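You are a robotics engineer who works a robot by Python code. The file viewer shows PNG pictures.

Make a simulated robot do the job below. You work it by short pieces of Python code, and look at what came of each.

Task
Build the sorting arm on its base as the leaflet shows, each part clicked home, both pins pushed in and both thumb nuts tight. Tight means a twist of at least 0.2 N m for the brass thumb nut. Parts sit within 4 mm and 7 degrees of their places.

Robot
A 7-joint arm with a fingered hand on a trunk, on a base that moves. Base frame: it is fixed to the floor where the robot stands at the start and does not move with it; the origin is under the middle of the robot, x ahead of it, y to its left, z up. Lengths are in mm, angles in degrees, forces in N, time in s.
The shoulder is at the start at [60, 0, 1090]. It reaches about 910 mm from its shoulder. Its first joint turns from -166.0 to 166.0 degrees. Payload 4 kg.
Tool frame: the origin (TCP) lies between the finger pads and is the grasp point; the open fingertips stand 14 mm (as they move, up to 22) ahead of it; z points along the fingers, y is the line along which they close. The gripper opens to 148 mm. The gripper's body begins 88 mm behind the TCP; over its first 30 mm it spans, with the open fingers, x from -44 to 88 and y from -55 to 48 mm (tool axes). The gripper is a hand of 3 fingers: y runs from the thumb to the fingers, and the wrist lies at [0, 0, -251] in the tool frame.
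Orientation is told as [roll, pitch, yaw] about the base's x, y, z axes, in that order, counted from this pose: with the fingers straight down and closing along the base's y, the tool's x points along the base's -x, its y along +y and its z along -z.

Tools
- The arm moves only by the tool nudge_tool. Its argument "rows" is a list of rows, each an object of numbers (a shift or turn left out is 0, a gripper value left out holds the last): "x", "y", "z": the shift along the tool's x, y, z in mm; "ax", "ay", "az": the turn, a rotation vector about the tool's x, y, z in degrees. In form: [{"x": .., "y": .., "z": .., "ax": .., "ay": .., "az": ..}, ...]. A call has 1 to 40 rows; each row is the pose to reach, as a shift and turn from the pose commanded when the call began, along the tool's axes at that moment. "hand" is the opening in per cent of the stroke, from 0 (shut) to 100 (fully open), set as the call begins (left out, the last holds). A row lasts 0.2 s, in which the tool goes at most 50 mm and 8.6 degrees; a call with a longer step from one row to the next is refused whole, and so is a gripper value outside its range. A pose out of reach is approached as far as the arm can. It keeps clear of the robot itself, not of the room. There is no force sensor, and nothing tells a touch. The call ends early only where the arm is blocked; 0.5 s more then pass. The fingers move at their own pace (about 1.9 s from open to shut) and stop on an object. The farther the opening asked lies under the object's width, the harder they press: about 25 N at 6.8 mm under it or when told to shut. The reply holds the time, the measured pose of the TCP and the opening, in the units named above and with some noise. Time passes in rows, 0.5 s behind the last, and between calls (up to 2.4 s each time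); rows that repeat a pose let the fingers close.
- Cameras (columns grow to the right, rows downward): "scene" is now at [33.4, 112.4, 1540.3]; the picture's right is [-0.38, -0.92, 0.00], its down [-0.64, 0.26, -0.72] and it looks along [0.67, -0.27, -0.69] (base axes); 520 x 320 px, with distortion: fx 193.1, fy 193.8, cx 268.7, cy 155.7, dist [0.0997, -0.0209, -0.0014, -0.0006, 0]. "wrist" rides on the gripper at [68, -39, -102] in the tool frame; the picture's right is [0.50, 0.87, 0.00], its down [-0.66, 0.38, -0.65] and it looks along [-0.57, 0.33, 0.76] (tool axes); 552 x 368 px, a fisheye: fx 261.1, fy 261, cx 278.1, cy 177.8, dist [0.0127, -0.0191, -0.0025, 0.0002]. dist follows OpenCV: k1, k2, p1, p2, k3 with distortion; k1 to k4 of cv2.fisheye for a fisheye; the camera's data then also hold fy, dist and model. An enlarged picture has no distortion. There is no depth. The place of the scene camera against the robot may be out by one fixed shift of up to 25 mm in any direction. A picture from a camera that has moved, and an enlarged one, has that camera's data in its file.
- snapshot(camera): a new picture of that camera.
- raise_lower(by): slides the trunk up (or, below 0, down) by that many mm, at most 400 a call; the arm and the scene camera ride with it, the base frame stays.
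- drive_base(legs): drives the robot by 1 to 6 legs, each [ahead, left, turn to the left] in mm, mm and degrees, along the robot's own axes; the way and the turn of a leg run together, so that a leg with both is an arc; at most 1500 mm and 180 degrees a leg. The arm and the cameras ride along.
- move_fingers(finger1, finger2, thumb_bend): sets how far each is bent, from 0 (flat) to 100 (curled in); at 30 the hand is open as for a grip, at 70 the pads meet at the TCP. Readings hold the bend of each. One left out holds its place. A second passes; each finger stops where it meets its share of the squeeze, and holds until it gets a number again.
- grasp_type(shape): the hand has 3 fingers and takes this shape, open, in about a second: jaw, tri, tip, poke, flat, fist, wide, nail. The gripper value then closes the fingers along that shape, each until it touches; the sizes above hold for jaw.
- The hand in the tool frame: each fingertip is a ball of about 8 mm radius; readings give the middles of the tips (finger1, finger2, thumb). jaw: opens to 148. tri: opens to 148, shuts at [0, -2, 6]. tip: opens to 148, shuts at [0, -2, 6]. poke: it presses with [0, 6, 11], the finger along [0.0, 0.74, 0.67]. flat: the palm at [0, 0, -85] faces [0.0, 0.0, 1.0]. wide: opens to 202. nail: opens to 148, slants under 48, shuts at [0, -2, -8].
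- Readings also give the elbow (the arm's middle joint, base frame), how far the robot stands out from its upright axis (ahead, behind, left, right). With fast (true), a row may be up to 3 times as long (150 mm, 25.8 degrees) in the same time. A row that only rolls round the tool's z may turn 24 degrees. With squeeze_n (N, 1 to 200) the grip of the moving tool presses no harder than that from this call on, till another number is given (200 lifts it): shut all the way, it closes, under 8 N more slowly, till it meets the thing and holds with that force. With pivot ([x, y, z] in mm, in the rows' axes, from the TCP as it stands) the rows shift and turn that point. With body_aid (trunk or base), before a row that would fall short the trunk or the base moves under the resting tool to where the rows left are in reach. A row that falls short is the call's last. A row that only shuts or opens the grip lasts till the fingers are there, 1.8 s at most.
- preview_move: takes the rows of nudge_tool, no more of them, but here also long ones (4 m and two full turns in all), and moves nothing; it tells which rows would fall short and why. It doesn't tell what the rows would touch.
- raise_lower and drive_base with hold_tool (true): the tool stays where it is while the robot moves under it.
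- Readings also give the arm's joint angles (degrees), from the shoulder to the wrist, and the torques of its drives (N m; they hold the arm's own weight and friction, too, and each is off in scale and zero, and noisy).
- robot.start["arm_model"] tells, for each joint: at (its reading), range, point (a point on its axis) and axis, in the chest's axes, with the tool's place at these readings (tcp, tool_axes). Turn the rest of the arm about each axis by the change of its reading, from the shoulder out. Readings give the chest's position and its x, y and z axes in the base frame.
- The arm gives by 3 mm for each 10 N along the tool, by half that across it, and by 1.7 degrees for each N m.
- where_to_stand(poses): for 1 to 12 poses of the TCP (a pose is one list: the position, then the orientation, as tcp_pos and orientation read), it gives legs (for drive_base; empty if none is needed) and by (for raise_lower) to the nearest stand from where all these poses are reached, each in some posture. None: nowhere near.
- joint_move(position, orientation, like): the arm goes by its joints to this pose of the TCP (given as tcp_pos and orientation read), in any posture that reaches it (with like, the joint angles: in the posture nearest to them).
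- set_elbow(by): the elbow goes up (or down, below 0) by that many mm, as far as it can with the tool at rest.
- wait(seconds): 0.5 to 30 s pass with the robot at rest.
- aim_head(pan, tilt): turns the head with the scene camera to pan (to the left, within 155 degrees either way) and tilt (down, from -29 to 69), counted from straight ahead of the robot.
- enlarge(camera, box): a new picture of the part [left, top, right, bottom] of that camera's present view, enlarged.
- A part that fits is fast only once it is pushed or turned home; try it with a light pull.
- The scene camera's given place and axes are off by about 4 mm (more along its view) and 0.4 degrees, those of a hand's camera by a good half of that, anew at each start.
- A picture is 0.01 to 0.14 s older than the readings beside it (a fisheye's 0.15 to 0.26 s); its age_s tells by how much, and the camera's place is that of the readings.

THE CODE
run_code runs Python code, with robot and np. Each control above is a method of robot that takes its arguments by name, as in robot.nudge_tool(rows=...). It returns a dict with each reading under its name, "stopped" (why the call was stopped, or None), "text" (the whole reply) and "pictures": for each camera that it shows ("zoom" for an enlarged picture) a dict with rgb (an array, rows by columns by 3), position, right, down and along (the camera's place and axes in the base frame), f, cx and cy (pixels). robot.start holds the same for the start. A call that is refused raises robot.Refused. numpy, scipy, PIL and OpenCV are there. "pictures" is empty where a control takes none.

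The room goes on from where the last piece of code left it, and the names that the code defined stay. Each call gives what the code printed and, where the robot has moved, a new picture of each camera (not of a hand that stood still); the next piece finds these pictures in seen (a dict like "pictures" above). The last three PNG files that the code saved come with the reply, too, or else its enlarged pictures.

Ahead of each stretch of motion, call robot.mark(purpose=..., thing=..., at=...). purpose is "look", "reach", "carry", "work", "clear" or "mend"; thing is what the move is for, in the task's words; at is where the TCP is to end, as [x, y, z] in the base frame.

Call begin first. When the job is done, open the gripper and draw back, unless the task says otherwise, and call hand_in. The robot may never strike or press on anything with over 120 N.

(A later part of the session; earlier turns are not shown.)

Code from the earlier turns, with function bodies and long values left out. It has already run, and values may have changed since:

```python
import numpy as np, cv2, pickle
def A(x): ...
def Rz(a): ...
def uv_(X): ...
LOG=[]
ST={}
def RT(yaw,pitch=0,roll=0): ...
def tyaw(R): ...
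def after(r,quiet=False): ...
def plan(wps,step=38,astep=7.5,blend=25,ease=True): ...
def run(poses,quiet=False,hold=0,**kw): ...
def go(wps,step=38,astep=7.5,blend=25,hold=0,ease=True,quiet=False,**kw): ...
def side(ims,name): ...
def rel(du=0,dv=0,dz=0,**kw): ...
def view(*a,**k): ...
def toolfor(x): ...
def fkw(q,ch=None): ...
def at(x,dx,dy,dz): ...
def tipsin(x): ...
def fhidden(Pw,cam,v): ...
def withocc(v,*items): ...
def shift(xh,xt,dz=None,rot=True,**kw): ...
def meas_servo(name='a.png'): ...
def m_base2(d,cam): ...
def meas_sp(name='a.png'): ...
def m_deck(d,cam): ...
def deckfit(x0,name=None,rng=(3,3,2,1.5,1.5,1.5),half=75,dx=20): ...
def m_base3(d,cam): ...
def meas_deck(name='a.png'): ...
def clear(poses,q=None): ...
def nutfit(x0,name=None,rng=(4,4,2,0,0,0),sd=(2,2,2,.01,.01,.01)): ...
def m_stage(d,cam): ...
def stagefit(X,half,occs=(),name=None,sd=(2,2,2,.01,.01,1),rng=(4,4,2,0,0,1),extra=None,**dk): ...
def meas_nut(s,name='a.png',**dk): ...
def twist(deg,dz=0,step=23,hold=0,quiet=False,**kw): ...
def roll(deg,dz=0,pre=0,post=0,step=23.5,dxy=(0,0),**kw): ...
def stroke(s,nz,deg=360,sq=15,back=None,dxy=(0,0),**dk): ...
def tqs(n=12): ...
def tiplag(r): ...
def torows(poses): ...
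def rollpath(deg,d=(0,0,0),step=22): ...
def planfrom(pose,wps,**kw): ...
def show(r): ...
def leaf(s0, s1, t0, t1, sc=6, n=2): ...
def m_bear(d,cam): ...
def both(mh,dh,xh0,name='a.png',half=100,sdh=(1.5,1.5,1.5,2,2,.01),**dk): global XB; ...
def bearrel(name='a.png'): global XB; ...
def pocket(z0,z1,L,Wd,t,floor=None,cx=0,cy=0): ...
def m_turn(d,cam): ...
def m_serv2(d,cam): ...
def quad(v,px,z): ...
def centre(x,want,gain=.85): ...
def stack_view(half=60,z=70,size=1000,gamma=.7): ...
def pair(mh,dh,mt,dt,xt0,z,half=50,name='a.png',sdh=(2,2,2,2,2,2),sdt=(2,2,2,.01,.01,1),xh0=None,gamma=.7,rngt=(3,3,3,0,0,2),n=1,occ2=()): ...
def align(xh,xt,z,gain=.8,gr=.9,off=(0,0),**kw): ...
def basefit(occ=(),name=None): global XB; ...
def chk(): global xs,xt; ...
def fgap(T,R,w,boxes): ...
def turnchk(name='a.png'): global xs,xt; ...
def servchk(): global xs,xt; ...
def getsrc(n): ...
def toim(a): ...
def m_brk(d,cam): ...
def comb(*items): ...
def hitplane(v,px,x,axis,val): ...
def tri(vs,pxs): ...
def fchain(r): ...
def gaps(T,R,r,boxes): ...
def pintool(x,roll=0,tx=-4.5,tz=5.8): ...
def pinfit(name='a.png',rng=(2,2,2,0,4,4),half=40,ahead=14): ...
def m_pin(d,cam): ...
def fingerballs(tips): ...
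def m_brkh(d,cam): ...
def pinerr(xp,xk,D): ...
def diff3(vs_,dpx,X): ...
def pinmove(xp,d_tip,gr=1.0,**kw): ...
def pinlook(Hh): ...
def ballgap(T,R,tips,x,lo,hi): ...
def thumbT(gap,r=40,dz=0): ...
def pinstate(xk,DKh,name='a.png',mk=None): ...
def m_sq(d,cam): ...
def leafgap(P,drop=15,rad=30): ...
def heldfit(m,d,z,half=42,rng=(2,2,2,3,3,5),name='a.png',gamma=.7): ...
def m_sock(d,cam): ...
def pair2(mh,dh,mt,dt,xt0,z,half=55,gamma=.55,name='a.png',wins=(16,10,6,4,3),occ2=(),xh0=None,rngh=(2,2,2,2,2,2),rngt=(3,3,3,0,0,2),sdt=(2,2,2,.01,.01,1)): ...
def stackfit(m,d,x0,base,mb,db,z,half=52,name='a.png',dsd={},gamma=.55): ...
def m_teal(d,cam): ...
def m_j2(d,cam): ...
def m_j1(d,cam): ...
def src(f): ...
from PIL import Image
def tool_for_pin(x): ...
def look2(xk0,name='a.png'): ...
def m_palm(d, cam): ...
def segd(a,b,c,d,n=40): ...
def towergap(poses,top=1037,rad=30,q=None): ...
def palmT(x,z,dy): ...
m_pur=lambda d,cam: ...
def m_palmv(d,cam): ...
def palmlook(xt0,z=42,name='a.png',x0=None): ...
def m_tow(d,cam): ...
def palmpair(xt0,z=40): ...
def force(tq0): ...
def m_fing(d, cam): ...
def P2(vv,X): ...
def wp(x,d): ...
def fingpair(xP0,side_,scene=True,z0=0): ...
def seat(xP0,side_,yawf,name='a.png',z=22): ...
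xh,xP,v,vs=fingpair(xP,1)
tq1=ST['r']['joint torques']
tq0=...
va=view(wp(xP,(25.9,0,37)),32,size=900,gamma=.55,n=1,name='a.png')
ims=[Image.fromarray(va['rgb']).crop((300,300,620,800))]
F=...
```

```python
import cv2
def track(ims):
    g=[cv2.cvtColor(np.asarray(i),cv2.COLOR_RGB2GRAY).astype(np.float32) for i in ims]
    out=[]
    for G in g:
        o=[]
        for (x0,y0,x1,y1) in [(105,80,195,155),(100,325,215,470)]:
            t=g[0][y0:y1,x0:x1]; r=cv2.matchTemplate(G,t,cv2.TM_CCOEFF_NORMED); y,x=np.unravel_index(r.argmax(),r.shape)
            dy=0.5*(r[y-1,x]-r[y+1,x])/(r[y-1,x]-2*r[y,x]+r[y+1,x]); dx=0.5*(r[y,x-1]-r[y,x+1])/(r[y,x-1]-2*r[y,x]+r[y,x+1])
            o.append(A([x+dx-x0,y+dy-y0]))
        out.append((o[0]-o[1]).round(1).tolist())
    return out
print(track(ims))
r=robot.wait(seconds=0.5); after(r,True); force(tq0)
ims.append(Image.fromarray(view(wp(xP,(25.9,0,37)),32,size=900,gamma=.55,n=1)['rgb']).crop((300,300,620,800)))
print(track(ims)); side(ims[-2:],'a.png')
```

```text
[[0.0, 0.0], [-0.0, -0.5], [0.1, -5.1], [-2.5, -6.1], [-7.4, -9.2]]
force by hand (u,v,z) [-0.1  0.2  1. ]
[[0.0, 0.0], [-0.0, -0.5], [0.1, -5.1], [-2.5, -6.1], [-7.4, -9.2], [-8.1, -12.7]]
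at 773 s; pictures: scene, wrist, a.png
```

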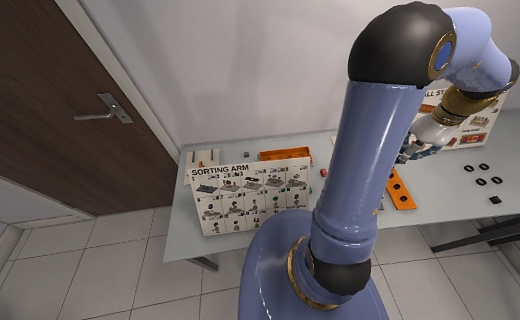

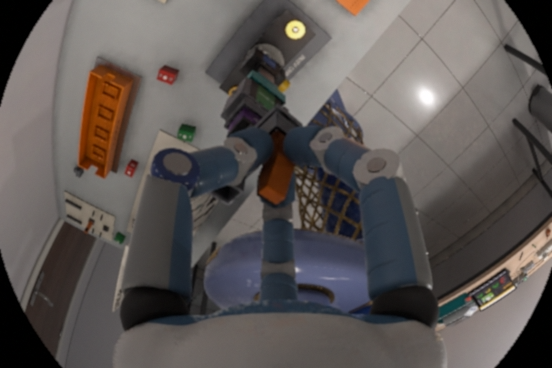

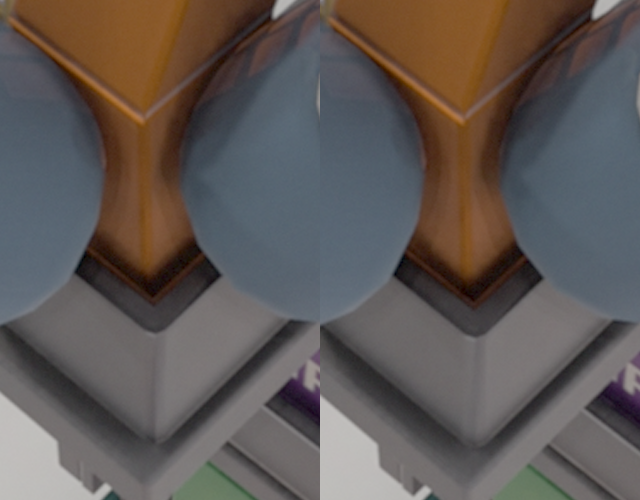

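```python
robot.mark(purpose='mend',thing='first orange finger',at=(ST['T']+A([0,0,20])).tolist())
for k in range(4):
    rel(dz=0.9,step=3,hold=1,quiet=True); F=force(tq0); print('   z',ST['cT'][2].round(1),ST['T'][2].round(1),ST['r']['joint torques'])
    ims.append(Image.fromarray(view(wp(xP,(25.9,0,37)),32,size=900,gamma=.55,n=1)['rgb']).crop((300,300,620,800)))
print(track(ims)); side(ims[-5:],'a.png')
for l in LOG[-16:]: print(round(l['clock'],1),l['cT'][2].round(1),l['tq'])
```

```text
force by hand (u,v,z) [-0.1  0.4  2. ]
   z 1076.7 1075.9 [-0.43, -10.36, -2.74, -5.54, 0.03, -0.01, 0.01]
force by hand (u,v,z) [-0.2  0.2  1.2]
   z 1077.6 1077.1 [-0.01, -10.11, -2.79, -5.35, 0.05, -0.04, 0.01]
force by hand (u,v,z) [-0.1  0.5  2.3]
   z 1078.5 1078.6 [-0.58, -10.5, -2.91, -5.48, 0.03, -0.01, 0.09]
force by hand (u,v,z) [-0.1  0.4  1.7]
   z 1079.4 1079.3 [-0.55, -10.26, -2.82, -5.4, 0.02, -0.02, 0.02]
[[0.0, 0.0], [-0.0, -0.5], [0.1, -5.1], [-2.5, -6.1], [-7.4, -9.2], [-8.1, -12.7], [-7.7, -12.1], [-7.6, -21.2], [-8.1, -30.9], [-7.8, -34.0]]
763.6 1105.3 [-0.02 -9.03 -2.39 -5.49  0.06 -0.03 -0.01]
764.9 1093.3 [ -0.46 -10.04  -2.47  -5.21   0.06  -0.11   0.03]
766.1 1084.3 [ -0.69 -10.2   -2.94  -5.08   0.03  -0.1    0.05]
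767.6 1075.3 [  0.19 -10.02  -2.4   -5.04   0.1   -0.1   -0.02]
768.1 1073.1 [-0.53 -9.34 -1.91 -4.21  0.04  0.09  0.09]
768.6 1070.9 [-0.5  -8.1  -1.59 -3.04  0.06  0.12  0.07]
769.1 1068.7 [-0.79 -6.88 -0.56 -1.46  0.18  0.25  0.03]
770.2 1073.1 [-0.2  -8.95 -1.91 -3.86  0.1  -0.01  0.02]
770.9 1074.0 [ -0.29 -10.1   -2.45  -4.57   0.09  -0.1    0.01]
771.5 1074.9 [-0.15 -9.92 -2.59 -4.95  0.03 -0.05  0.03]
772.1 1075.8 [ -0.68 -10.51  -2.97  -5.44  -0.05   0.04   0.07]
772.6 1075.8 [ -0.25 -10.12  -2.87  -5.19   0.06  -0.06   0.01]
773.0 1076.7 [ -0.43 -10.36  -2.74  -5.54   0.03  -0.01   0.01]
773.6 1077.6 [ -0.01 -10.11  -2.79  -5.35   0.05  -0.04   0.01]
774.2 1078.5 [ -0.58 -10.5   -2.91  -5.48   0.03  -0.01   0.09]
774.6 1079.4 [ -0.55 -10.26  -2.82  -5.4    0.02  -0.02   0.02]
at 775 s; pictures: scene, wrist, a.png
```

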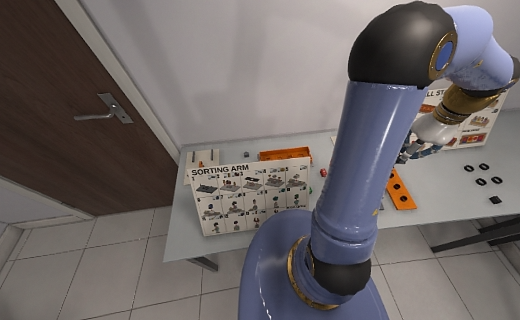

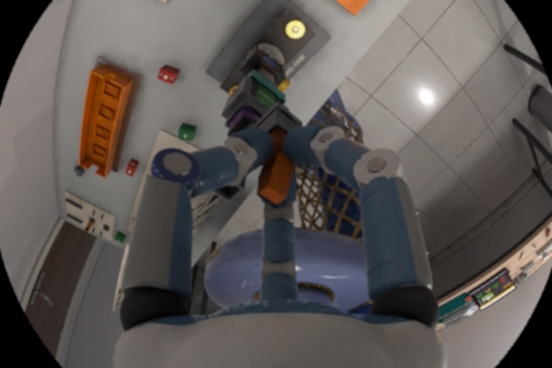

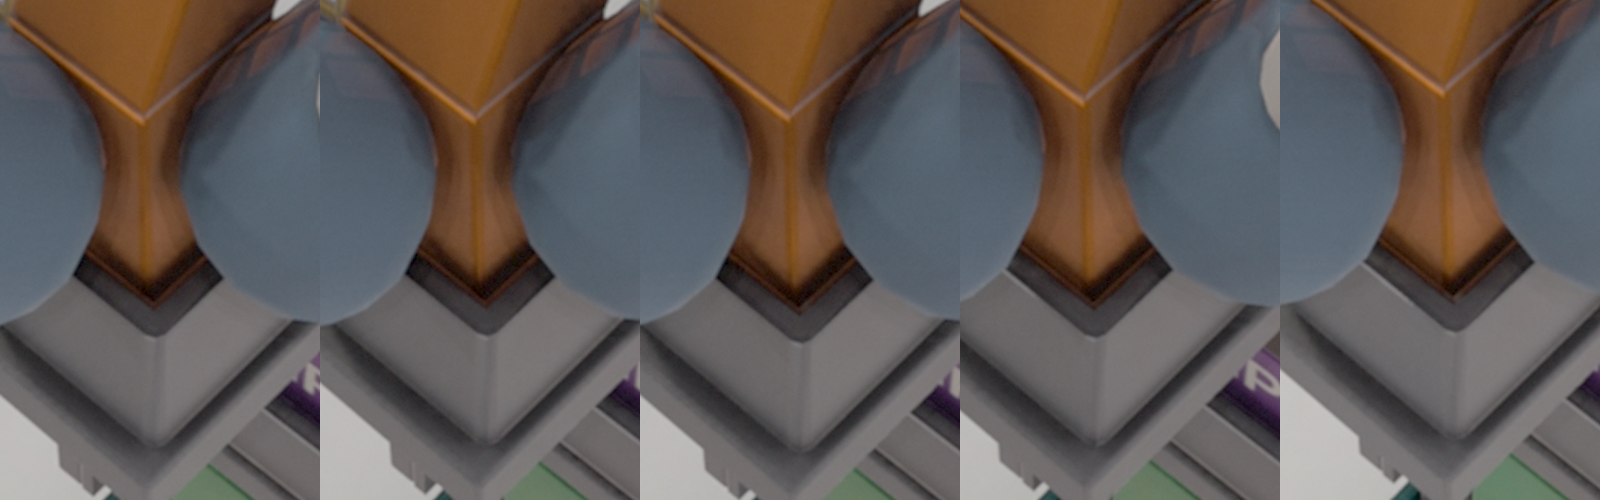

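```python
c=leaf(.43,.60,.685,.97,11,n=6); c.save('a.png'); print(c.size)
d_=leaf(0.0,1.0,0.0,1.0,3.6,n=4); d_.save('b.png')
```

```text
(805, 943)
at 775 s; pictures: a.png, b.png
```

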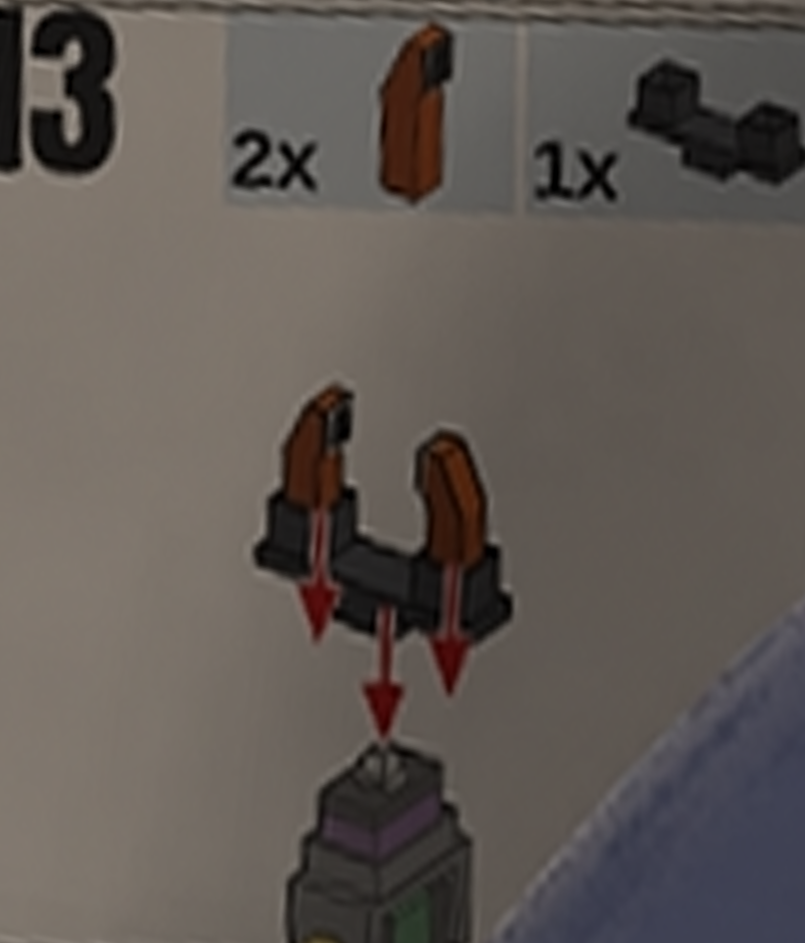

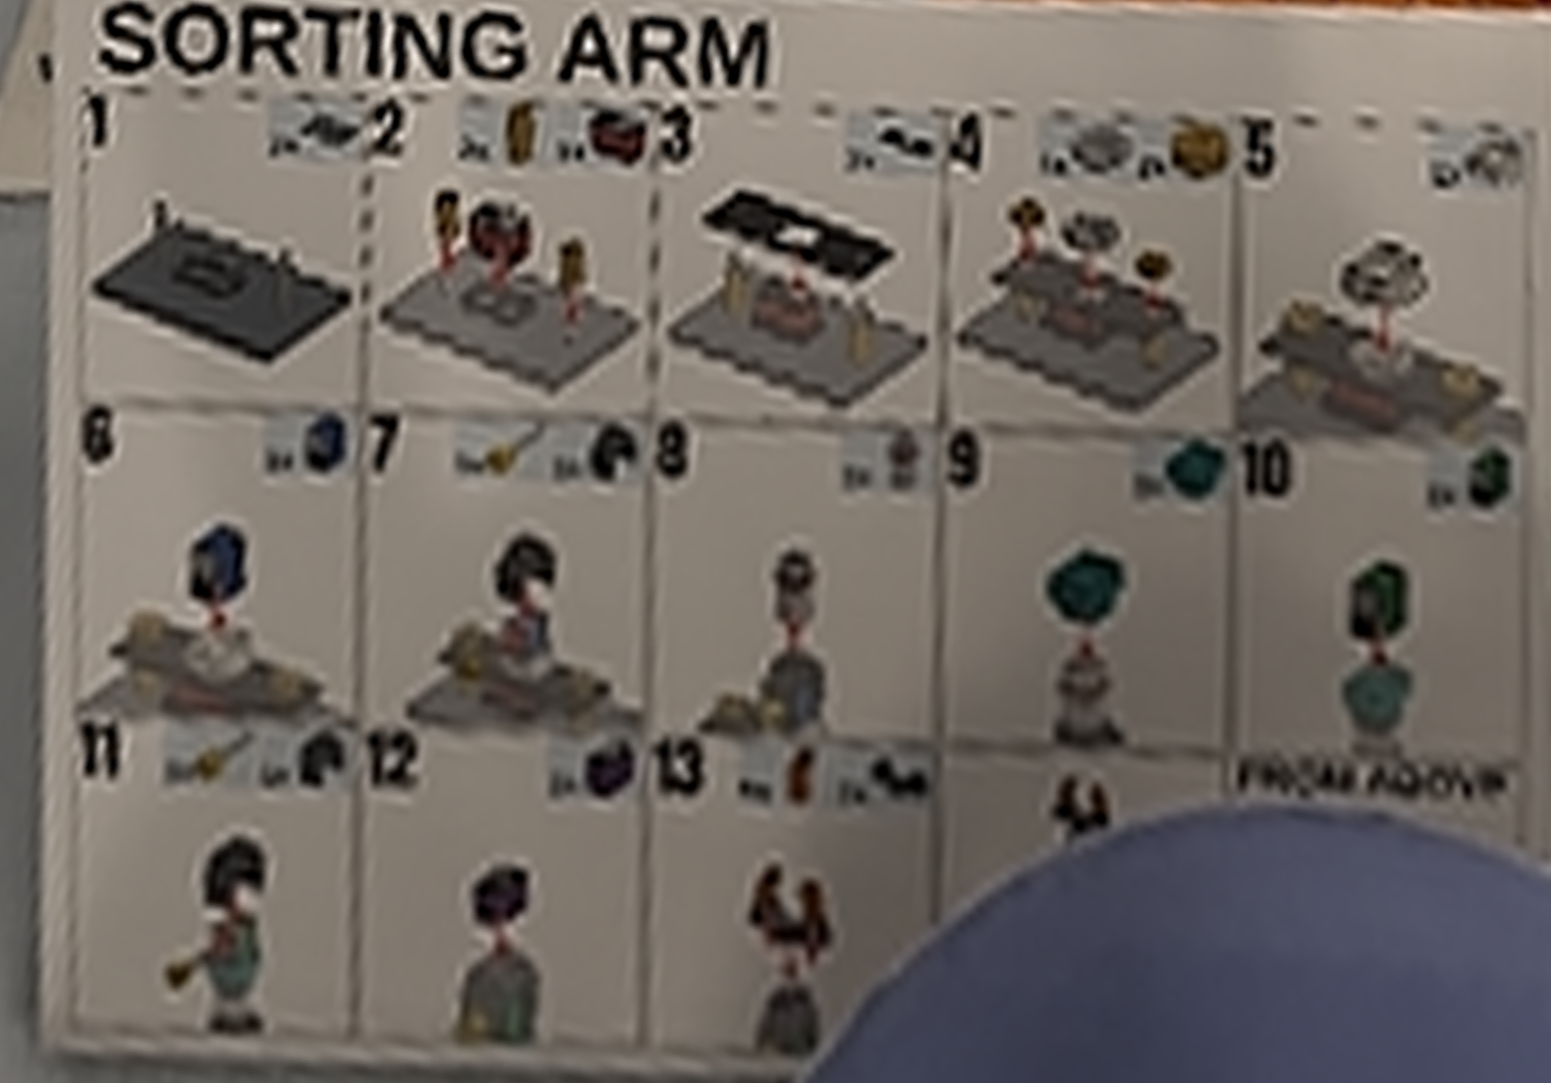

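```python
xpl=A([-14.4,-13.3,1026.3,0,0,-100.2])
xt=np.r_[at(xpl,-25.9,0,31.4+9)[:3],0,0,-10.2]
Tg,Rg=toolfor(xt); print(uv_(Tg),tyaw(Rg))
robot.mark(purpose='carry',thing='first orange finger',at=(Tg-A([0,0,25])).tolist())
rel(dz=16,step=8,hold=0)
mid=(ST['cT']+Tg)/2; mid[2]=Tg[2]+8
wps=[(ST['cT']+A([0,0,10]),ST['cR']),(mid,RT(183)),(Tg+A([0,0,5]),RT(262)),(Tg+A([-1,-1.2,0.4]),Rg)]
P=plan(wps,step=20,astep=8.4,blend=5); print(len(P))
run(P,hold=2)
xh,xP,v,vs=fingpair(xpl,-1)
```

```text
[  -9.36   11.15 1099.5 ] [  0.2    1.16 -87.88]
t776 uvz [ -19.99  -39.01 1094.99] rpy [ 0.03  0.03 92.69] err [ 0.49  0.72 -0.41] [-0.03  0.03  0.19] w 12.0 q [  1  25 -66 106  25  66 102] elb [-113  255 1450] chest z 1151.8
24
t781 uvz [  -9.46   11.7  1099.95] rpy [  0.31   1.08 -87.99] err [0.78 1.84 0.05] [-0.08 -0.11 -0.11] w 11.7 q [ 17  10 -34 111   7  61 -56] elb [-192  243 1478] chest z 1151.8
fit [  -9.07   12.39 1067.4    -0.93   -1.11   -9.88] +- [0.11 0.13 0.26 0.18 0.13 0.39] {} n [186] rms 0.73
fit [ -14.01  -13.26 1024.96    0.04    0.05 -100.7 ] +- [0.14 0.21 0.63 0.21 0.19 0.21] {} n [216] rms 0.75
foot-socket [-0.25  0.04 11.05] rot [-0.9 -1.1 -9.9] -100.7 J [-0.13, -9.4, -0.5, -5.89, 0.02, 0.0, 0.07] [[4.0, 11.2, 27.9], [9.4, -10.5, 27.2], [-10.2, -2.8, 27.2]]
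scene pred: socket [[361.0, 559.0], [690.0, 572.0]] foot [[645.0, 180.0], [432.0, 173.0], [710.0, 384.0], [495.0, 379.0]]
held [ 0.07  0.24 32.56]
at 781 s; pictures: scene, wrist, a.png, b.png
```

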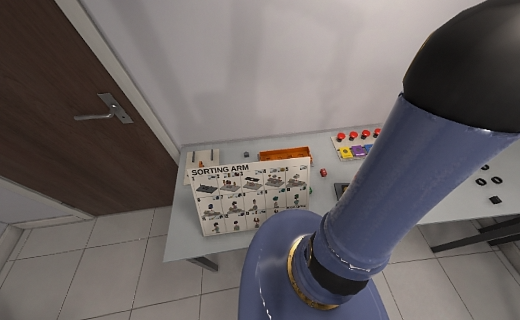

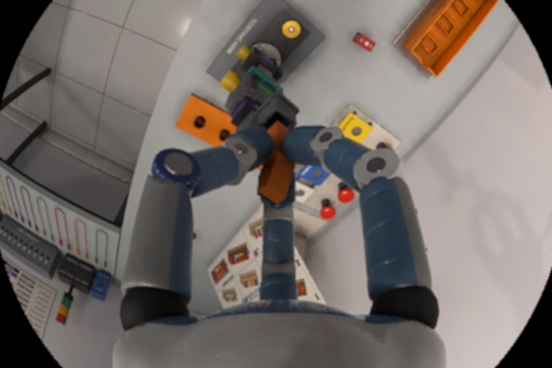

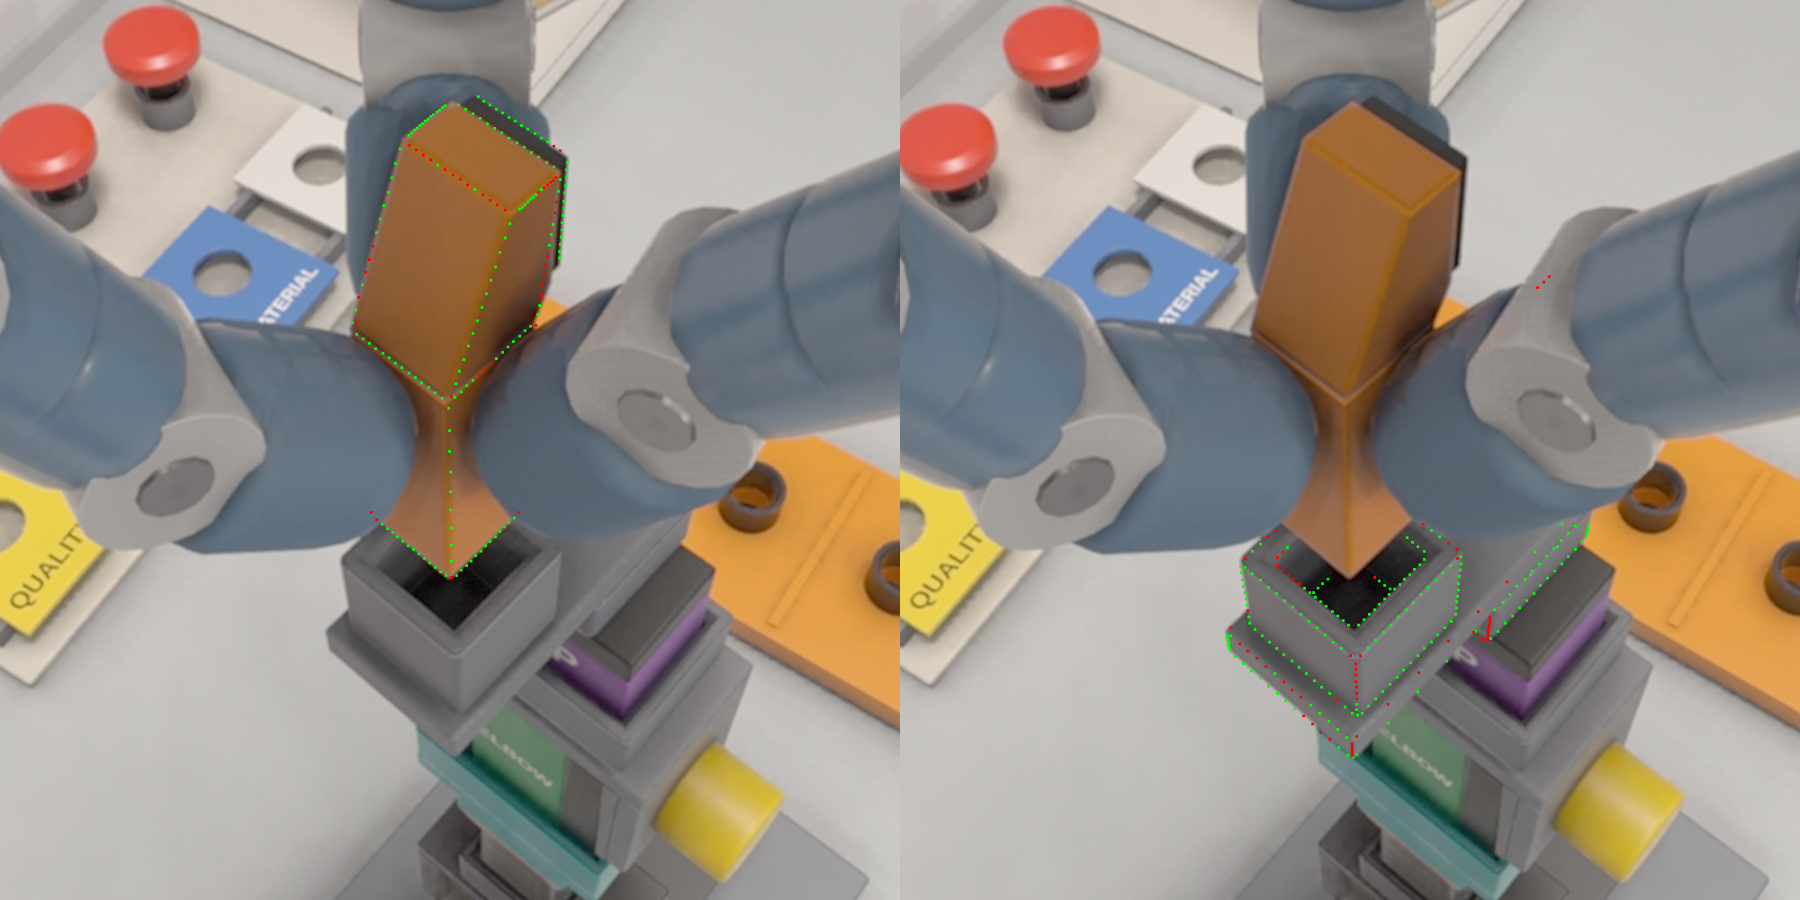

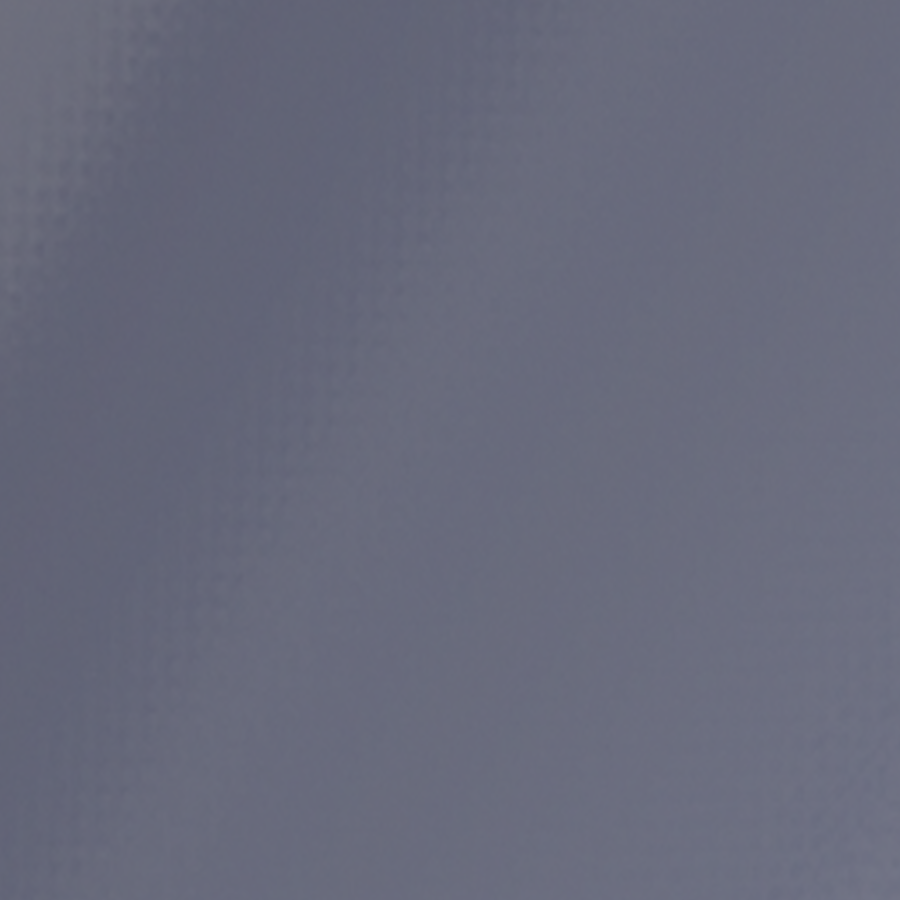

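```python
xg=xh.copy(); xg[2]-=7.5; xg[3]=-0.2; xg[4]=-0.2; xg[5]=-10.2
shift(xh,xg,step=4,astep=2,hold=2)
xh,xP,v,vs=fingpair(xP,-1,scene=False)
```

```text
t783 uvz [  -8.3    10.63 1093.26] rpy [ -0.37   1.54 -87.98] err [1.43 1.18 0.87] [-0.37 -0.33  0.23] w 12.0 q [ 18  11 -34 111   8  61 -57] elb [-183  241 1479] chest z 1151.8
fit [  -8.63   11.67 1061.03   -0.57    0.24  -10.18] +- [0.11 0.14 0.27 0.19 0.13 0.42] {} n [189] rms 0.79
fit [ -13.79  -13.96 1025.35    0.      0.13 -100.52] +- [0.14 0.22 0.61 0.2  0.18 0.17] {} n [197] rms 0.76
foot-socket [-0.22  0.31  4.31] rot [ -0.6   0.2 -10.2] -100.5 J [-0.37, -9.75, -0.56, -5.5, 0.01, 0.03, 0.01] [[4.0, 11.1, 27.6], [9.5, -10.6, 26.9], [-10.4, -4.0, 27.5]]
held [ 0.18 -0.09 32.25]
at 783 s; pictures: scene, wrist, a.png
```

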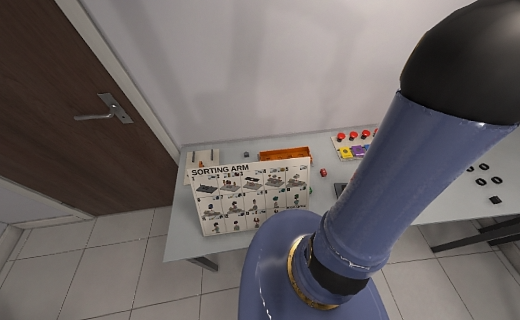

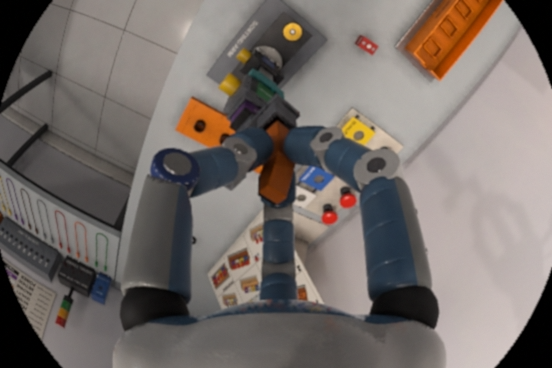

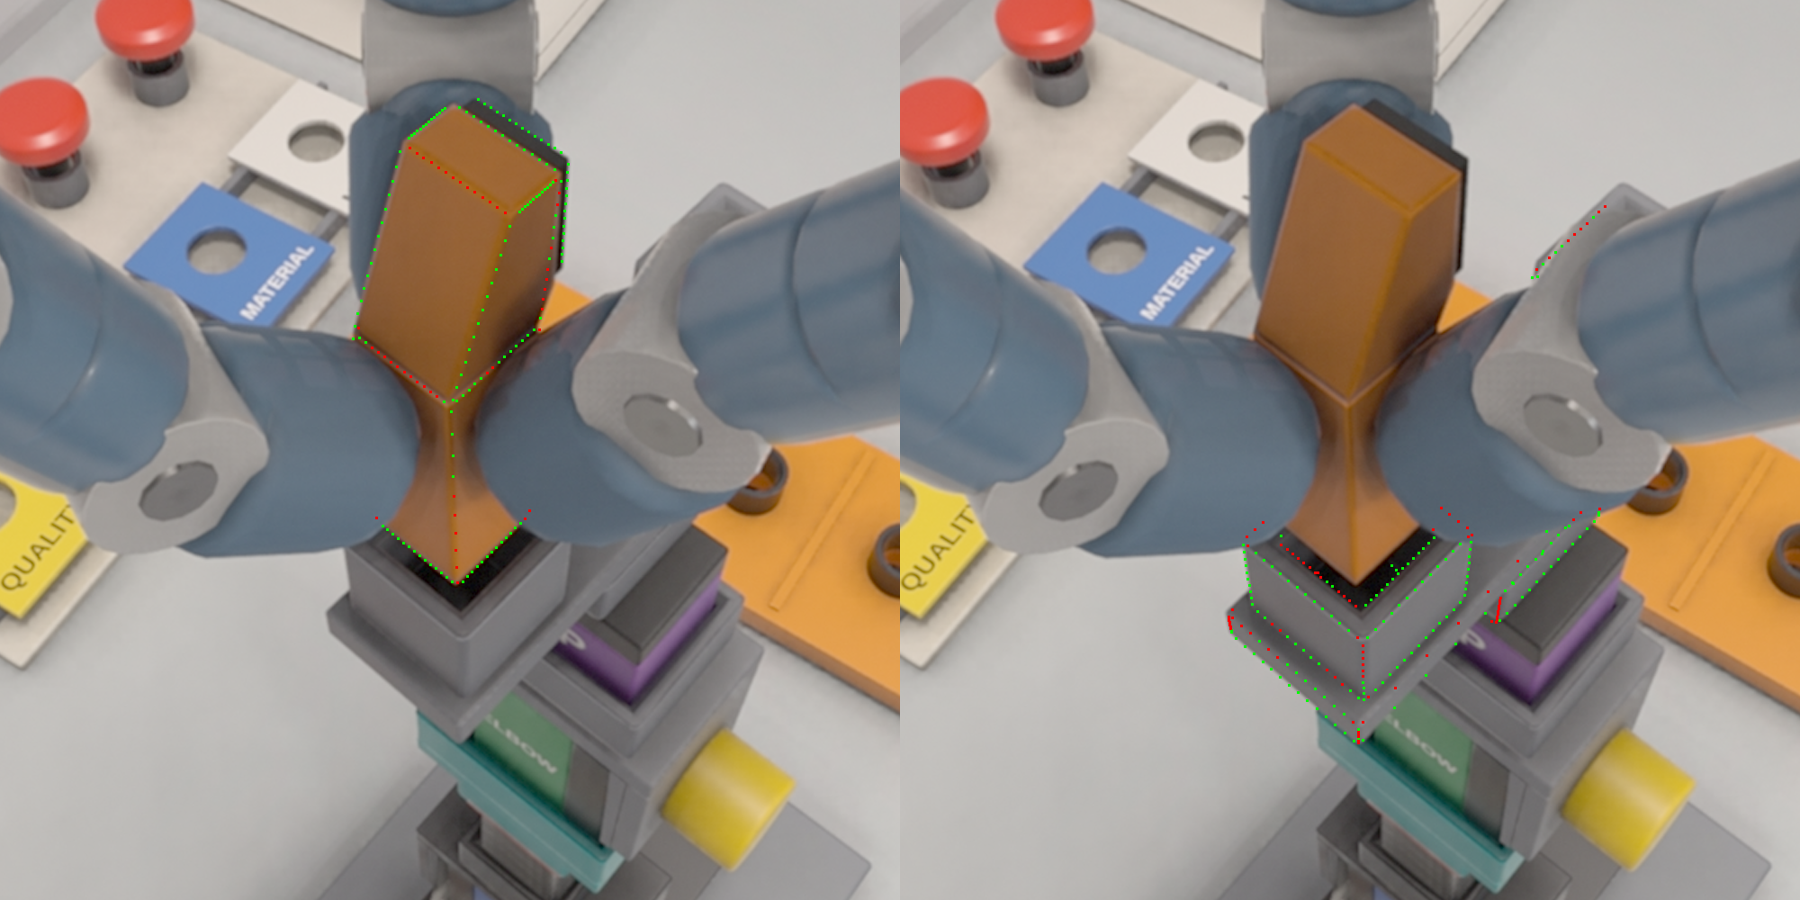

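```python
robot.mark(purpose='work',thing='first orange finger',at=(ST['T']-A([0,0,20])).tolist())
tq1=ST['r']['joint torques']
rel(dz=-9,step=3.5,hold=0); F=force(tq1)
if abs(F[2])<4:
    rel(dz=-8,step=4,hold=0); tq0=ST['r']['joint torques']; force(tq1)
    rel(dz=-6,step=3,hold=1,quiet=True); F=force(tq0); print('   z',ST['cT'][2].round(1),ST['T'][2].round(1))
    d=np.clip((13+F[2])/2.2,0,4)
    if d>0.5: rel(dz=-d,step=3,hold=2,quiet=True); F=force(tq0); print('   z',ST['cT'][2].round(1),ST['T'][2].round(1))
def crop(side_): return Image.fromarray(view(wp(xP,(25.9*side_,0,37)),32,size=900,gamma=.55,n=1)['rgb']).crop((300,300,620,800))
ims=[crop(-1)]; ims[0].save('a.png'); print(ST['r']['fingertips'])
```

```text
t785 uvz [  -9.48   10.77 1084.47] rpy [ -0.42   1.59 -87.88] err [0.25 1.33 1.08] [-0.32 -0.28  0.33] w 12.0 q [ 18  12 -33 112   8  60 -57] elb [-178  240 1474] chest z 1151.8
force by hand (u,v,z) [ 0.1 -0.5 -1. ]
t786 uvz [  -8.67   10.61 1074.37] rpy [ -0.4    1.69 -87.92] err [ 1.06  1.16 -1.03] [-0.22 -0.29  0.29] w 12.0 q [ 18  13 -33 112   9  58 -58] elb [-173  239 1471] chest z 1151.8
force by hand (u,v,z) [ 0.2 -0.1  0.8]
force by hand (u,v,z) [ -0.6  -1.  -12.2]
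   z 1069.4 1073.5
[[11.2, 6.1, 5.0], [-11.2, 6.9, 4.9], [-0.5, -11.1, 4.7]]
at 787 s; pictures: scene, wrist, a.png
```

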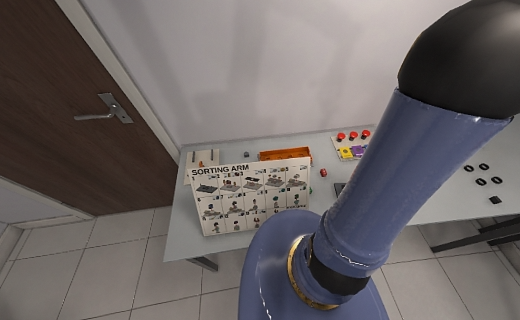

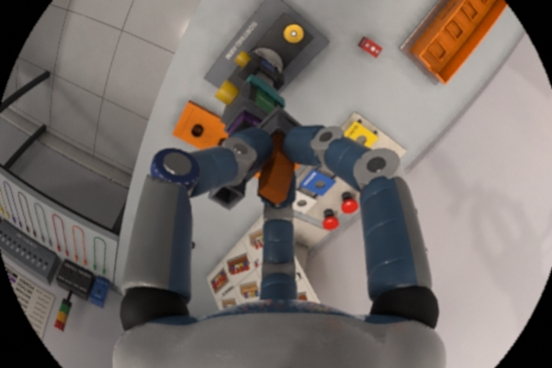

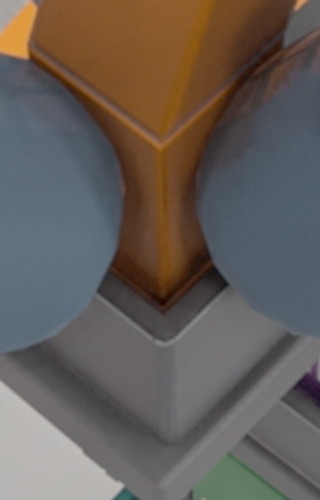

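```python
rel(dz=-1.3,step=3,hold=1,quiet=True); F=force(tq0); ims.append(crop(-1))
rel(dz=1075.3-ST['cT'][2],step=3,hold=2,quiet=True); F=force(tq0); print('   z',ST['cT'][2].round(1),ST['T'][2].round(1)); ims.append(crop(-1))
rel(dz=1.4,step=3,hold=2,quiet=True); F=force(tq0); print('   z',ST['cT'][2].round(1),ST['T'][2].round(1)); ims.append(crop(-1))
print(track(ims)); side(ims,'a.png'); print(ST['r']['fingertips'])
```

```text
force by hand (u,v,z) [ -0.7  -1.2 -14.5]
force by hand (u,v,z) [-0.   0.  -0.9]
   z 1075.3 1076.3
force by hand (u,v,z) [-0.2  0.  -0.7]
   z 1076.7 1078.0
[[-0.0, 0.0], [-1.1, 0.9], [-5.2, -19.6], [-5.9, -31.5]]
[[11.2, 6.1, 5.0], [-11.2, 6.9, 4.9], [-0.5, -11.1, 4.7]]
at 791 s; pictures: scene, wrist, a.png
```

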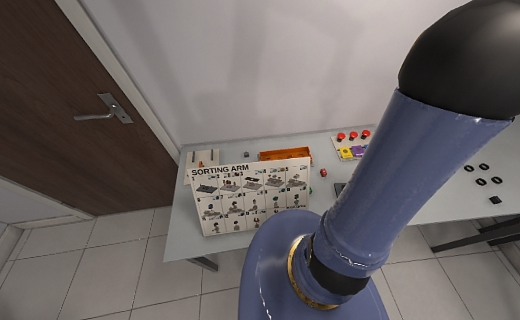

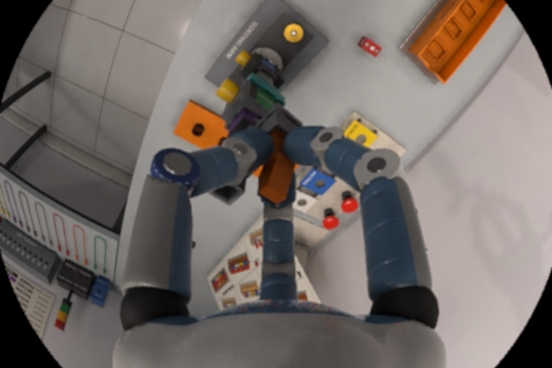

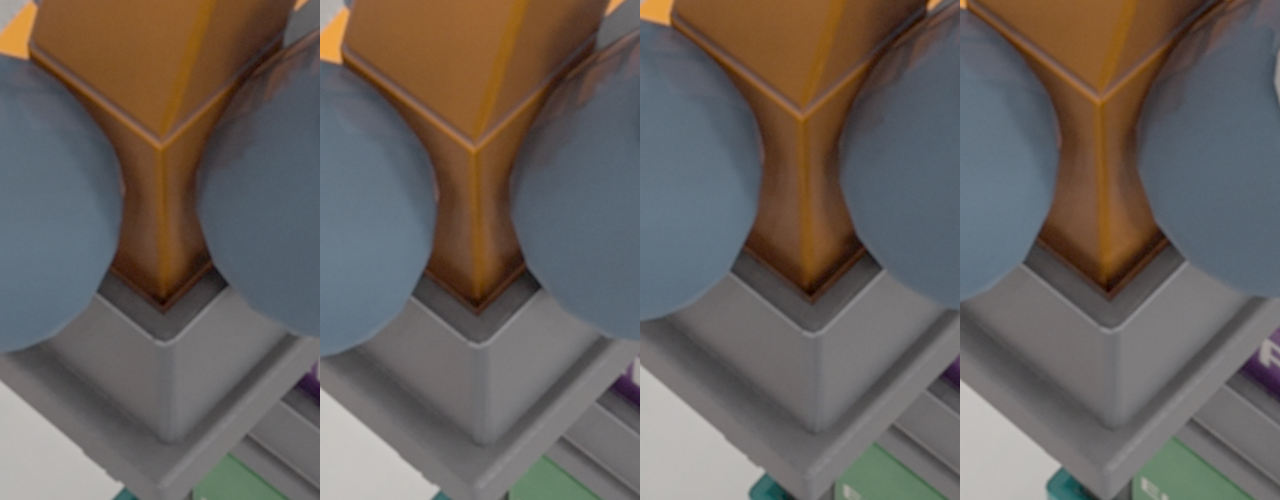

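```python
print(len(LOG)); print(LOG[0].keys())
def vertF(l,l0):
    q=A(l['q']); J=[]
    for i in range(7):
        d=np.zeros(7); d[i]=0.05
        J.append((fkw(q+d)[0]-fkw(q-d)[0])/1000/np.radians(0.1))
    dt=A(l['tq'])-A(l0['tq']); w=A([1,1,1,1,3,3,3.])
    return np.linalg.lstsq(A(J)*w[:,None],dt*w,rcond=None)[0][2]
prev=None
for i,l in enumerate(LOG):
    if l.get('tq') is None or l['clock']<250 or l['clock']>700: continue
    p=uv_(l['T']); e=l['T'][2]-l['cT'][2]
    if abs(p[0]+15)<45 and abs(p[1]+12)<45 and (abs(e)>2.4 or (i+1<len(LOG) and abs(LOG[i+1]['T'][2]-LOG[i+1]['cT'][2])>2.4) or abs(LOG[i-1]['T'][2]-LOG[i-1]['cT'][2])>2.4):
        print(i,'t%.0f'%l['clock'],p.round(0),'cz %.1f'%l['cT'][2],'ez %.1f'%e,'w %.0f'%l['w'],'J2 %.1f J4 %.1f'%(l['tq'][1],l['tq'][3]))
```

```text
433
dict_keys(['T', 'R', 'tcp', 'o', 'cT', 'cR', 'q', 'cam', 'tips', 'bend', 'w', 'shape', 'clock', 'tq'])
172 t337 [-17. -14. 822.] cz 820.0 ez 2.1 w 36 J2 -11.1 J4 -0.8
173 t338 [-17. -14. 822.] cz 816.0 ez 5.8 w 36 J2 -7.8 J4 -0.7
174 t339 [-17. -14. 822.] cz 811.5 ez 10.3 w 37 J2 -3.0 J4 0.7
175 t340 [ 23.   3. 869.] cz 867.7 ez 1.3 w 35 J2 -15.4 J4 -3.1
186 t360 [-17. -13. 833.] cz 831.0 ez 1.9 w 37 J2 -13.0 J4 -1.1
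187 t361 [-17. -13. 830.] cz 826.0 ez 4.3 w 38 J2 -7.9 J4 0.7
188 t361 [-17. -13. 830.] cz 823.0 ez 6.9 w 39 J2 -4.8 J4 1.7
189 t362 [-15. -13. 832.] cz 835.6 ez -3.8 w 38 J2 -19.1 J4 -2.6
190 t363 [-15. -12. 832.] cz 833.1 ez -0.7 w 47 J2 -15.0 J4 -2.3
199 t375 [-22. -12. 854.] cz 852.0 ez 1.6 w 28 J2 -13.1 J4 -2.1
200 t376 [-23. -12. 852.] cz 847.5 ez 4.1 w 28 J2 -10.0 J4 -0.4
201 t376 [-23. -12. 851.] cz 845.5 ez 5.8 w 28 J2 -8.4 J4 0.1
202 t377 [-22. -10. 854.] cz 853.8 ez 0.2 w 28 J2 -14.0 J4 -2.6
211 t386 [-16. -14. 833.] cz 835.1 ez -2.3 w 41 J2 -18.2 J4 -3.0
212 t387 [-15. -13. 834.] cz 837.1 ez -3.5 w 40 J2 -19.5 J4 -5.0
213 t387 [-14. -13. 840.] cz 839.1 ez 0.7 w 37 J2 -14.1 J4 -2.8
221 t402 [-14. -13. 824.] cz 822.5 ez 1.0 w 40 J2 -15.6 J4 -2.6
222 t403 [-14. -12. 821.] cz 817.5 ez 3.5 w 38 J2 -11.5 J4 -1.6
223 t404 [-15. -13. 822.] cz 823.5 ez -1.6 w 50 J2 -14.9 J4 -2.6
224 t405 [-16. -13. 835.] cz 835.5 ez -0.6 w 54 J2 -14.7 J4 -2.8
225 t408 [-15. -12. 828.] cz 822.0 ez 6.3 w 21 J2 -8.7 J4 -0.3
231 t419 [-16. -13. 833.] cz 831.8 ez 1.6 w 38 J2 -13.8 J4 -1.2
232 t420 [-17. -14. 832.] cz 825.8 ez 5.9 w 38 J2 -6.9 J4 1.5
233 t420 [-17. -14. 832.] cz 834.4 ez -2.5 w 37 J2 -15.8 J4 -2.1
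234 t421 [-17. -13. 832.] cz 836.0 ez -3.7 w 37 J2 -18.2 J4 -3.2
235 t422 [-16. -12. 834.] cz 833.5 ez 0.5 w 49 J2 -14.8 J4 -2.7
237 t425 [-21. -13. 858.] cz 858.4 ez -0.4 w 29 J2 -14.7 J4 -3.6
238 t426 [-22. -14. 854.] cz 848.9 ez 4.9 w 30 J2 -10.1 J4 -2.6
239 t427 [-21. -12. 856.] cz 859.2 ez -3.0 w 29 J2 -17.9 J4 -3.8
240 t427 [-21. -13. 856.] cz 856.2 ez -0.4 w 29 J2 -16.1 J4 -4.1
247 t439 [-18. -10. 915.] cz 914.4 ez 0.4 w 31 J2 -14.4 J4 -3.8
248 t441 [-17. -12. 908.] cz 904.4 ez 3.4 w 32 J2 -10.6 J4 -0.8
249 t442 [-19. -10. 907.] cz 906.9 ez 0.6 w 32 J2 -13.6 J4 -2.9
251 t444 [-19. -10. 900.] cz 900.3 ez 0.1 w 32 J2 -13.9 J4 -3.3
252 t446 [-20. -12. 885.] cz 881.3 ez 3.9 w 34 J2 -9.0 J4 -1.8
253 t447 [-20. -12. 885.] cz 878.8 ez 6.1 w 34 J2 -7.6 J4 -0.3
254 t448 [-20. -11. 886.] cz 888.1 ez -2.1 w 31 J2 -15.0 J4 -2.7
255 t449 [-20. -11. 886.] cz 889.3 ez -3.1 w 31 J2 -15.8 J4 -3.1
256 t450 [-20. -11. 886.] cz 886.1 ez -0.3 w 32 J2 -13.4 J4 -2.6
286 t511 [-15. -13. 952.] cz 951.9 ez -0.4 w 24 J2 -13.3 J4 -4.0
287 t512 [-17. -10. 948.] cz 949.3 ez -0.8 w 24 J2 -12.2 J4 -4.3
288 t514 [-18. -10. 944.] cz 937.3 ez 6.2 w 26 J2 -6.1 J4 0.3
289 t515 [-18. -10. 944.] cz 943.0 ez 0.6 w 26 J2 -9.9 J4 -2.3
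290 t516 [-18. -12. 941.] cz 939.5 ez 1.3 w 26 J2 -12.7 J4 -3.6
291 t518 [-18. -12. 929.] cz 925.0 ez 4.2 w 24 J2 -6.2 J4 0.2
292 t519 [-18. -12. 931.] cz 932.6 ez -2.0 w 24 J2 -12.8 J4 -4.1
293 t520 [-19. -13. 931.] cz 934.4 ez -3.2 w 23 J2 -14.9 J4 -5.2
294 t521 [-19. -12. 932.] cz 931.4 ez 0.5 w 23 J2 -12.8 J4 -2.5
295 t522 [-19. -11. 932.] cz 931.4 ez 0.5 w 53 J2 -12.5 J4 -3.8
304 t542 [-21. -12. 959.] cz 958.5 ez 0.8 w 34 J2 -12.4 J4 -4.2
305 t543 [-21. -11. 949.] cz 945.1 ez 3.7 w 34 J2 -8.6 J4 -2.1
306 t544 [-21. -12. 947.] cz 943.1 ez 3.7 w 35 J2 -6.6 J4 -0.8
307 t545 [-20. -12. 949.] cz 952.4 ez -3.1 w 35 J2 -14.8 J4 -5.7
308 t546 [-20. -12. 950.] cz 949.4 ez 0.9 w 34 J2 -13.6 J4 -4.2
316 t560 [-22. -12. 991.] cz 990.4 ez 0.2 w 27 J2 -11.5 J4 -4.6
317 t562 [-21. -12. 977.] cz 974.4 ez 3.0 w 27 J2 -9.2 J4 -2.8
318 t563 [-21. -12. 978.] cz 971.4 ez 6.6 w 27 J2 -7.0 J4 -1.2
319 t565 [-20. -13. 978.] cz 980.7 ez -2.3 w 26 J2 -13.8 J4 -6.6
329 t583 [ -26.  -12. 1020.] cz 1020.3 ez -0.1 w 32 J2 -11.8 J4 -4.8
330 t585 [-28. -12. 999.] cz 995.0 ez 4.4 w 32 J2 -7.2 J4 -1.9
331 t587 [-27. -13. 998.] cz 992.5 ez 5.5 w 32 J2 -6.2 J4 -1.3
332 t588 [ -25.  -12. 1000.] cz 1001.3 ez -0.8 w 32 J2 -11.2 J4 -4.9
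333 t589 [ -26.  -10. 1001.] cz 1003.5 ez -2.9 w 32 J2 -12.9 J4 -6.2
334 t589 [ -26.  -11. 1001.] cz 1000.9 ez 0.4 w 32 J2 -11.8 J4 -4.6
358 t674 [ -22.  -13. 1046.] cz 1047.0 ez -0.6 w 20 J2 -11.4 J4 -5.2
361 t678 [ -24.  -12. 1024.] cz 1023.5 ez 0.7 w 20 J2 -10.6 J4 -4.3
362 t680 [ -23.  -11. 1023.] cz 1018.5 ez 4.3 w 22 J2 -5.8 J4 -1.0
363 t682 [ -24.  -13. 1024.] cz 1027.0 ez -3.2 w 20 J2 -13.8 J4 -6.9
364 t682 [ -23.  -11. 1022.] cz 1024.2 ez -1.9 w 20 J2 -11.9 J4 -4.5
at 791 s; pictures: none, as the robot has not moved
```

```python
robot.mark(purpose='mend',thing='first orange finger',at=(ST['T']-A([0,0,4])).tolist())
rel(dz=21,step=9,hold=0,quiet=True); print(ST['cT'][2])
rel(dz=-13,step=5,hold=0,quiet=True); tqa=ST['r']['joint torques']; F=force(tq0)
if abs(F[2])<4:
    robot.mark(purpose='work',thing='first orange finger',at=(ST['T']-A([0,0,12])).tolist())
    rel(dz=1074.5-ST['cT'][2],step=4,hold=2,quiet=True); tq0=ST['r']['joint torques']; ims=[crop(-1)]; print(ST['cT'][2].round(1),ST['T'][2].round(1))
    for dz in (-2.5,-2.2,-2.0,+3.0,+1.5,+0.8,+0.8):
        rel(dz=dz,step=3,hold=2,quiet=True); F=force(tq0); ims.append(crop(-1)); print('   z',ST['cT'][2].round(1),ST['T'][2].round(1),track(ims)[-1])
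side(ims[-5:],'a.png'); print(ST['r']['fingertips'])
```

```text
1097.7
force by hand (u,v,z) [-0.1  0.   0.1]
1074.5 1074.5
force by hand (u,v,z) [ 0.2 -0.4 -4. ]
   z 1072.0 1073.9 [3.7, 8.2]
force by hand (u,v,z) [ 0.1 -0.6 -8.5]
   z 1069.8 1073.5 [3.0, 8.5]
force by hand (u,v,z) [  0.   -1.2 -12.9]
   z 1067.8 1073.2 [2.3, 7.9]
force by hand (u,v,z) [ 0.1 -0.7 -7.8]
   z 1070.8 1073.5 [3.1, 7.9]
force by hand (u,v,z) [ 0.1 -0.3 -3.5]
   z 1072.3 1074.0 [3.6, 5.6]
force by hand (u,v,z) [ 0.3 -0.2 -2.7]
   z 1073.1 1074.1 [2.1, 4.2]
force by hand (u,v,z) [ 0.  -0.1 -1. ]
   z 1073.9 1074.3 [0.3, 0.7]
[[11.2, 6.1, 5.0], [-11.2, 6.9, 4.9], [-0.1, -12.3, 5.5]]
at 804 s; pictures: scene, wrist, a.png
```

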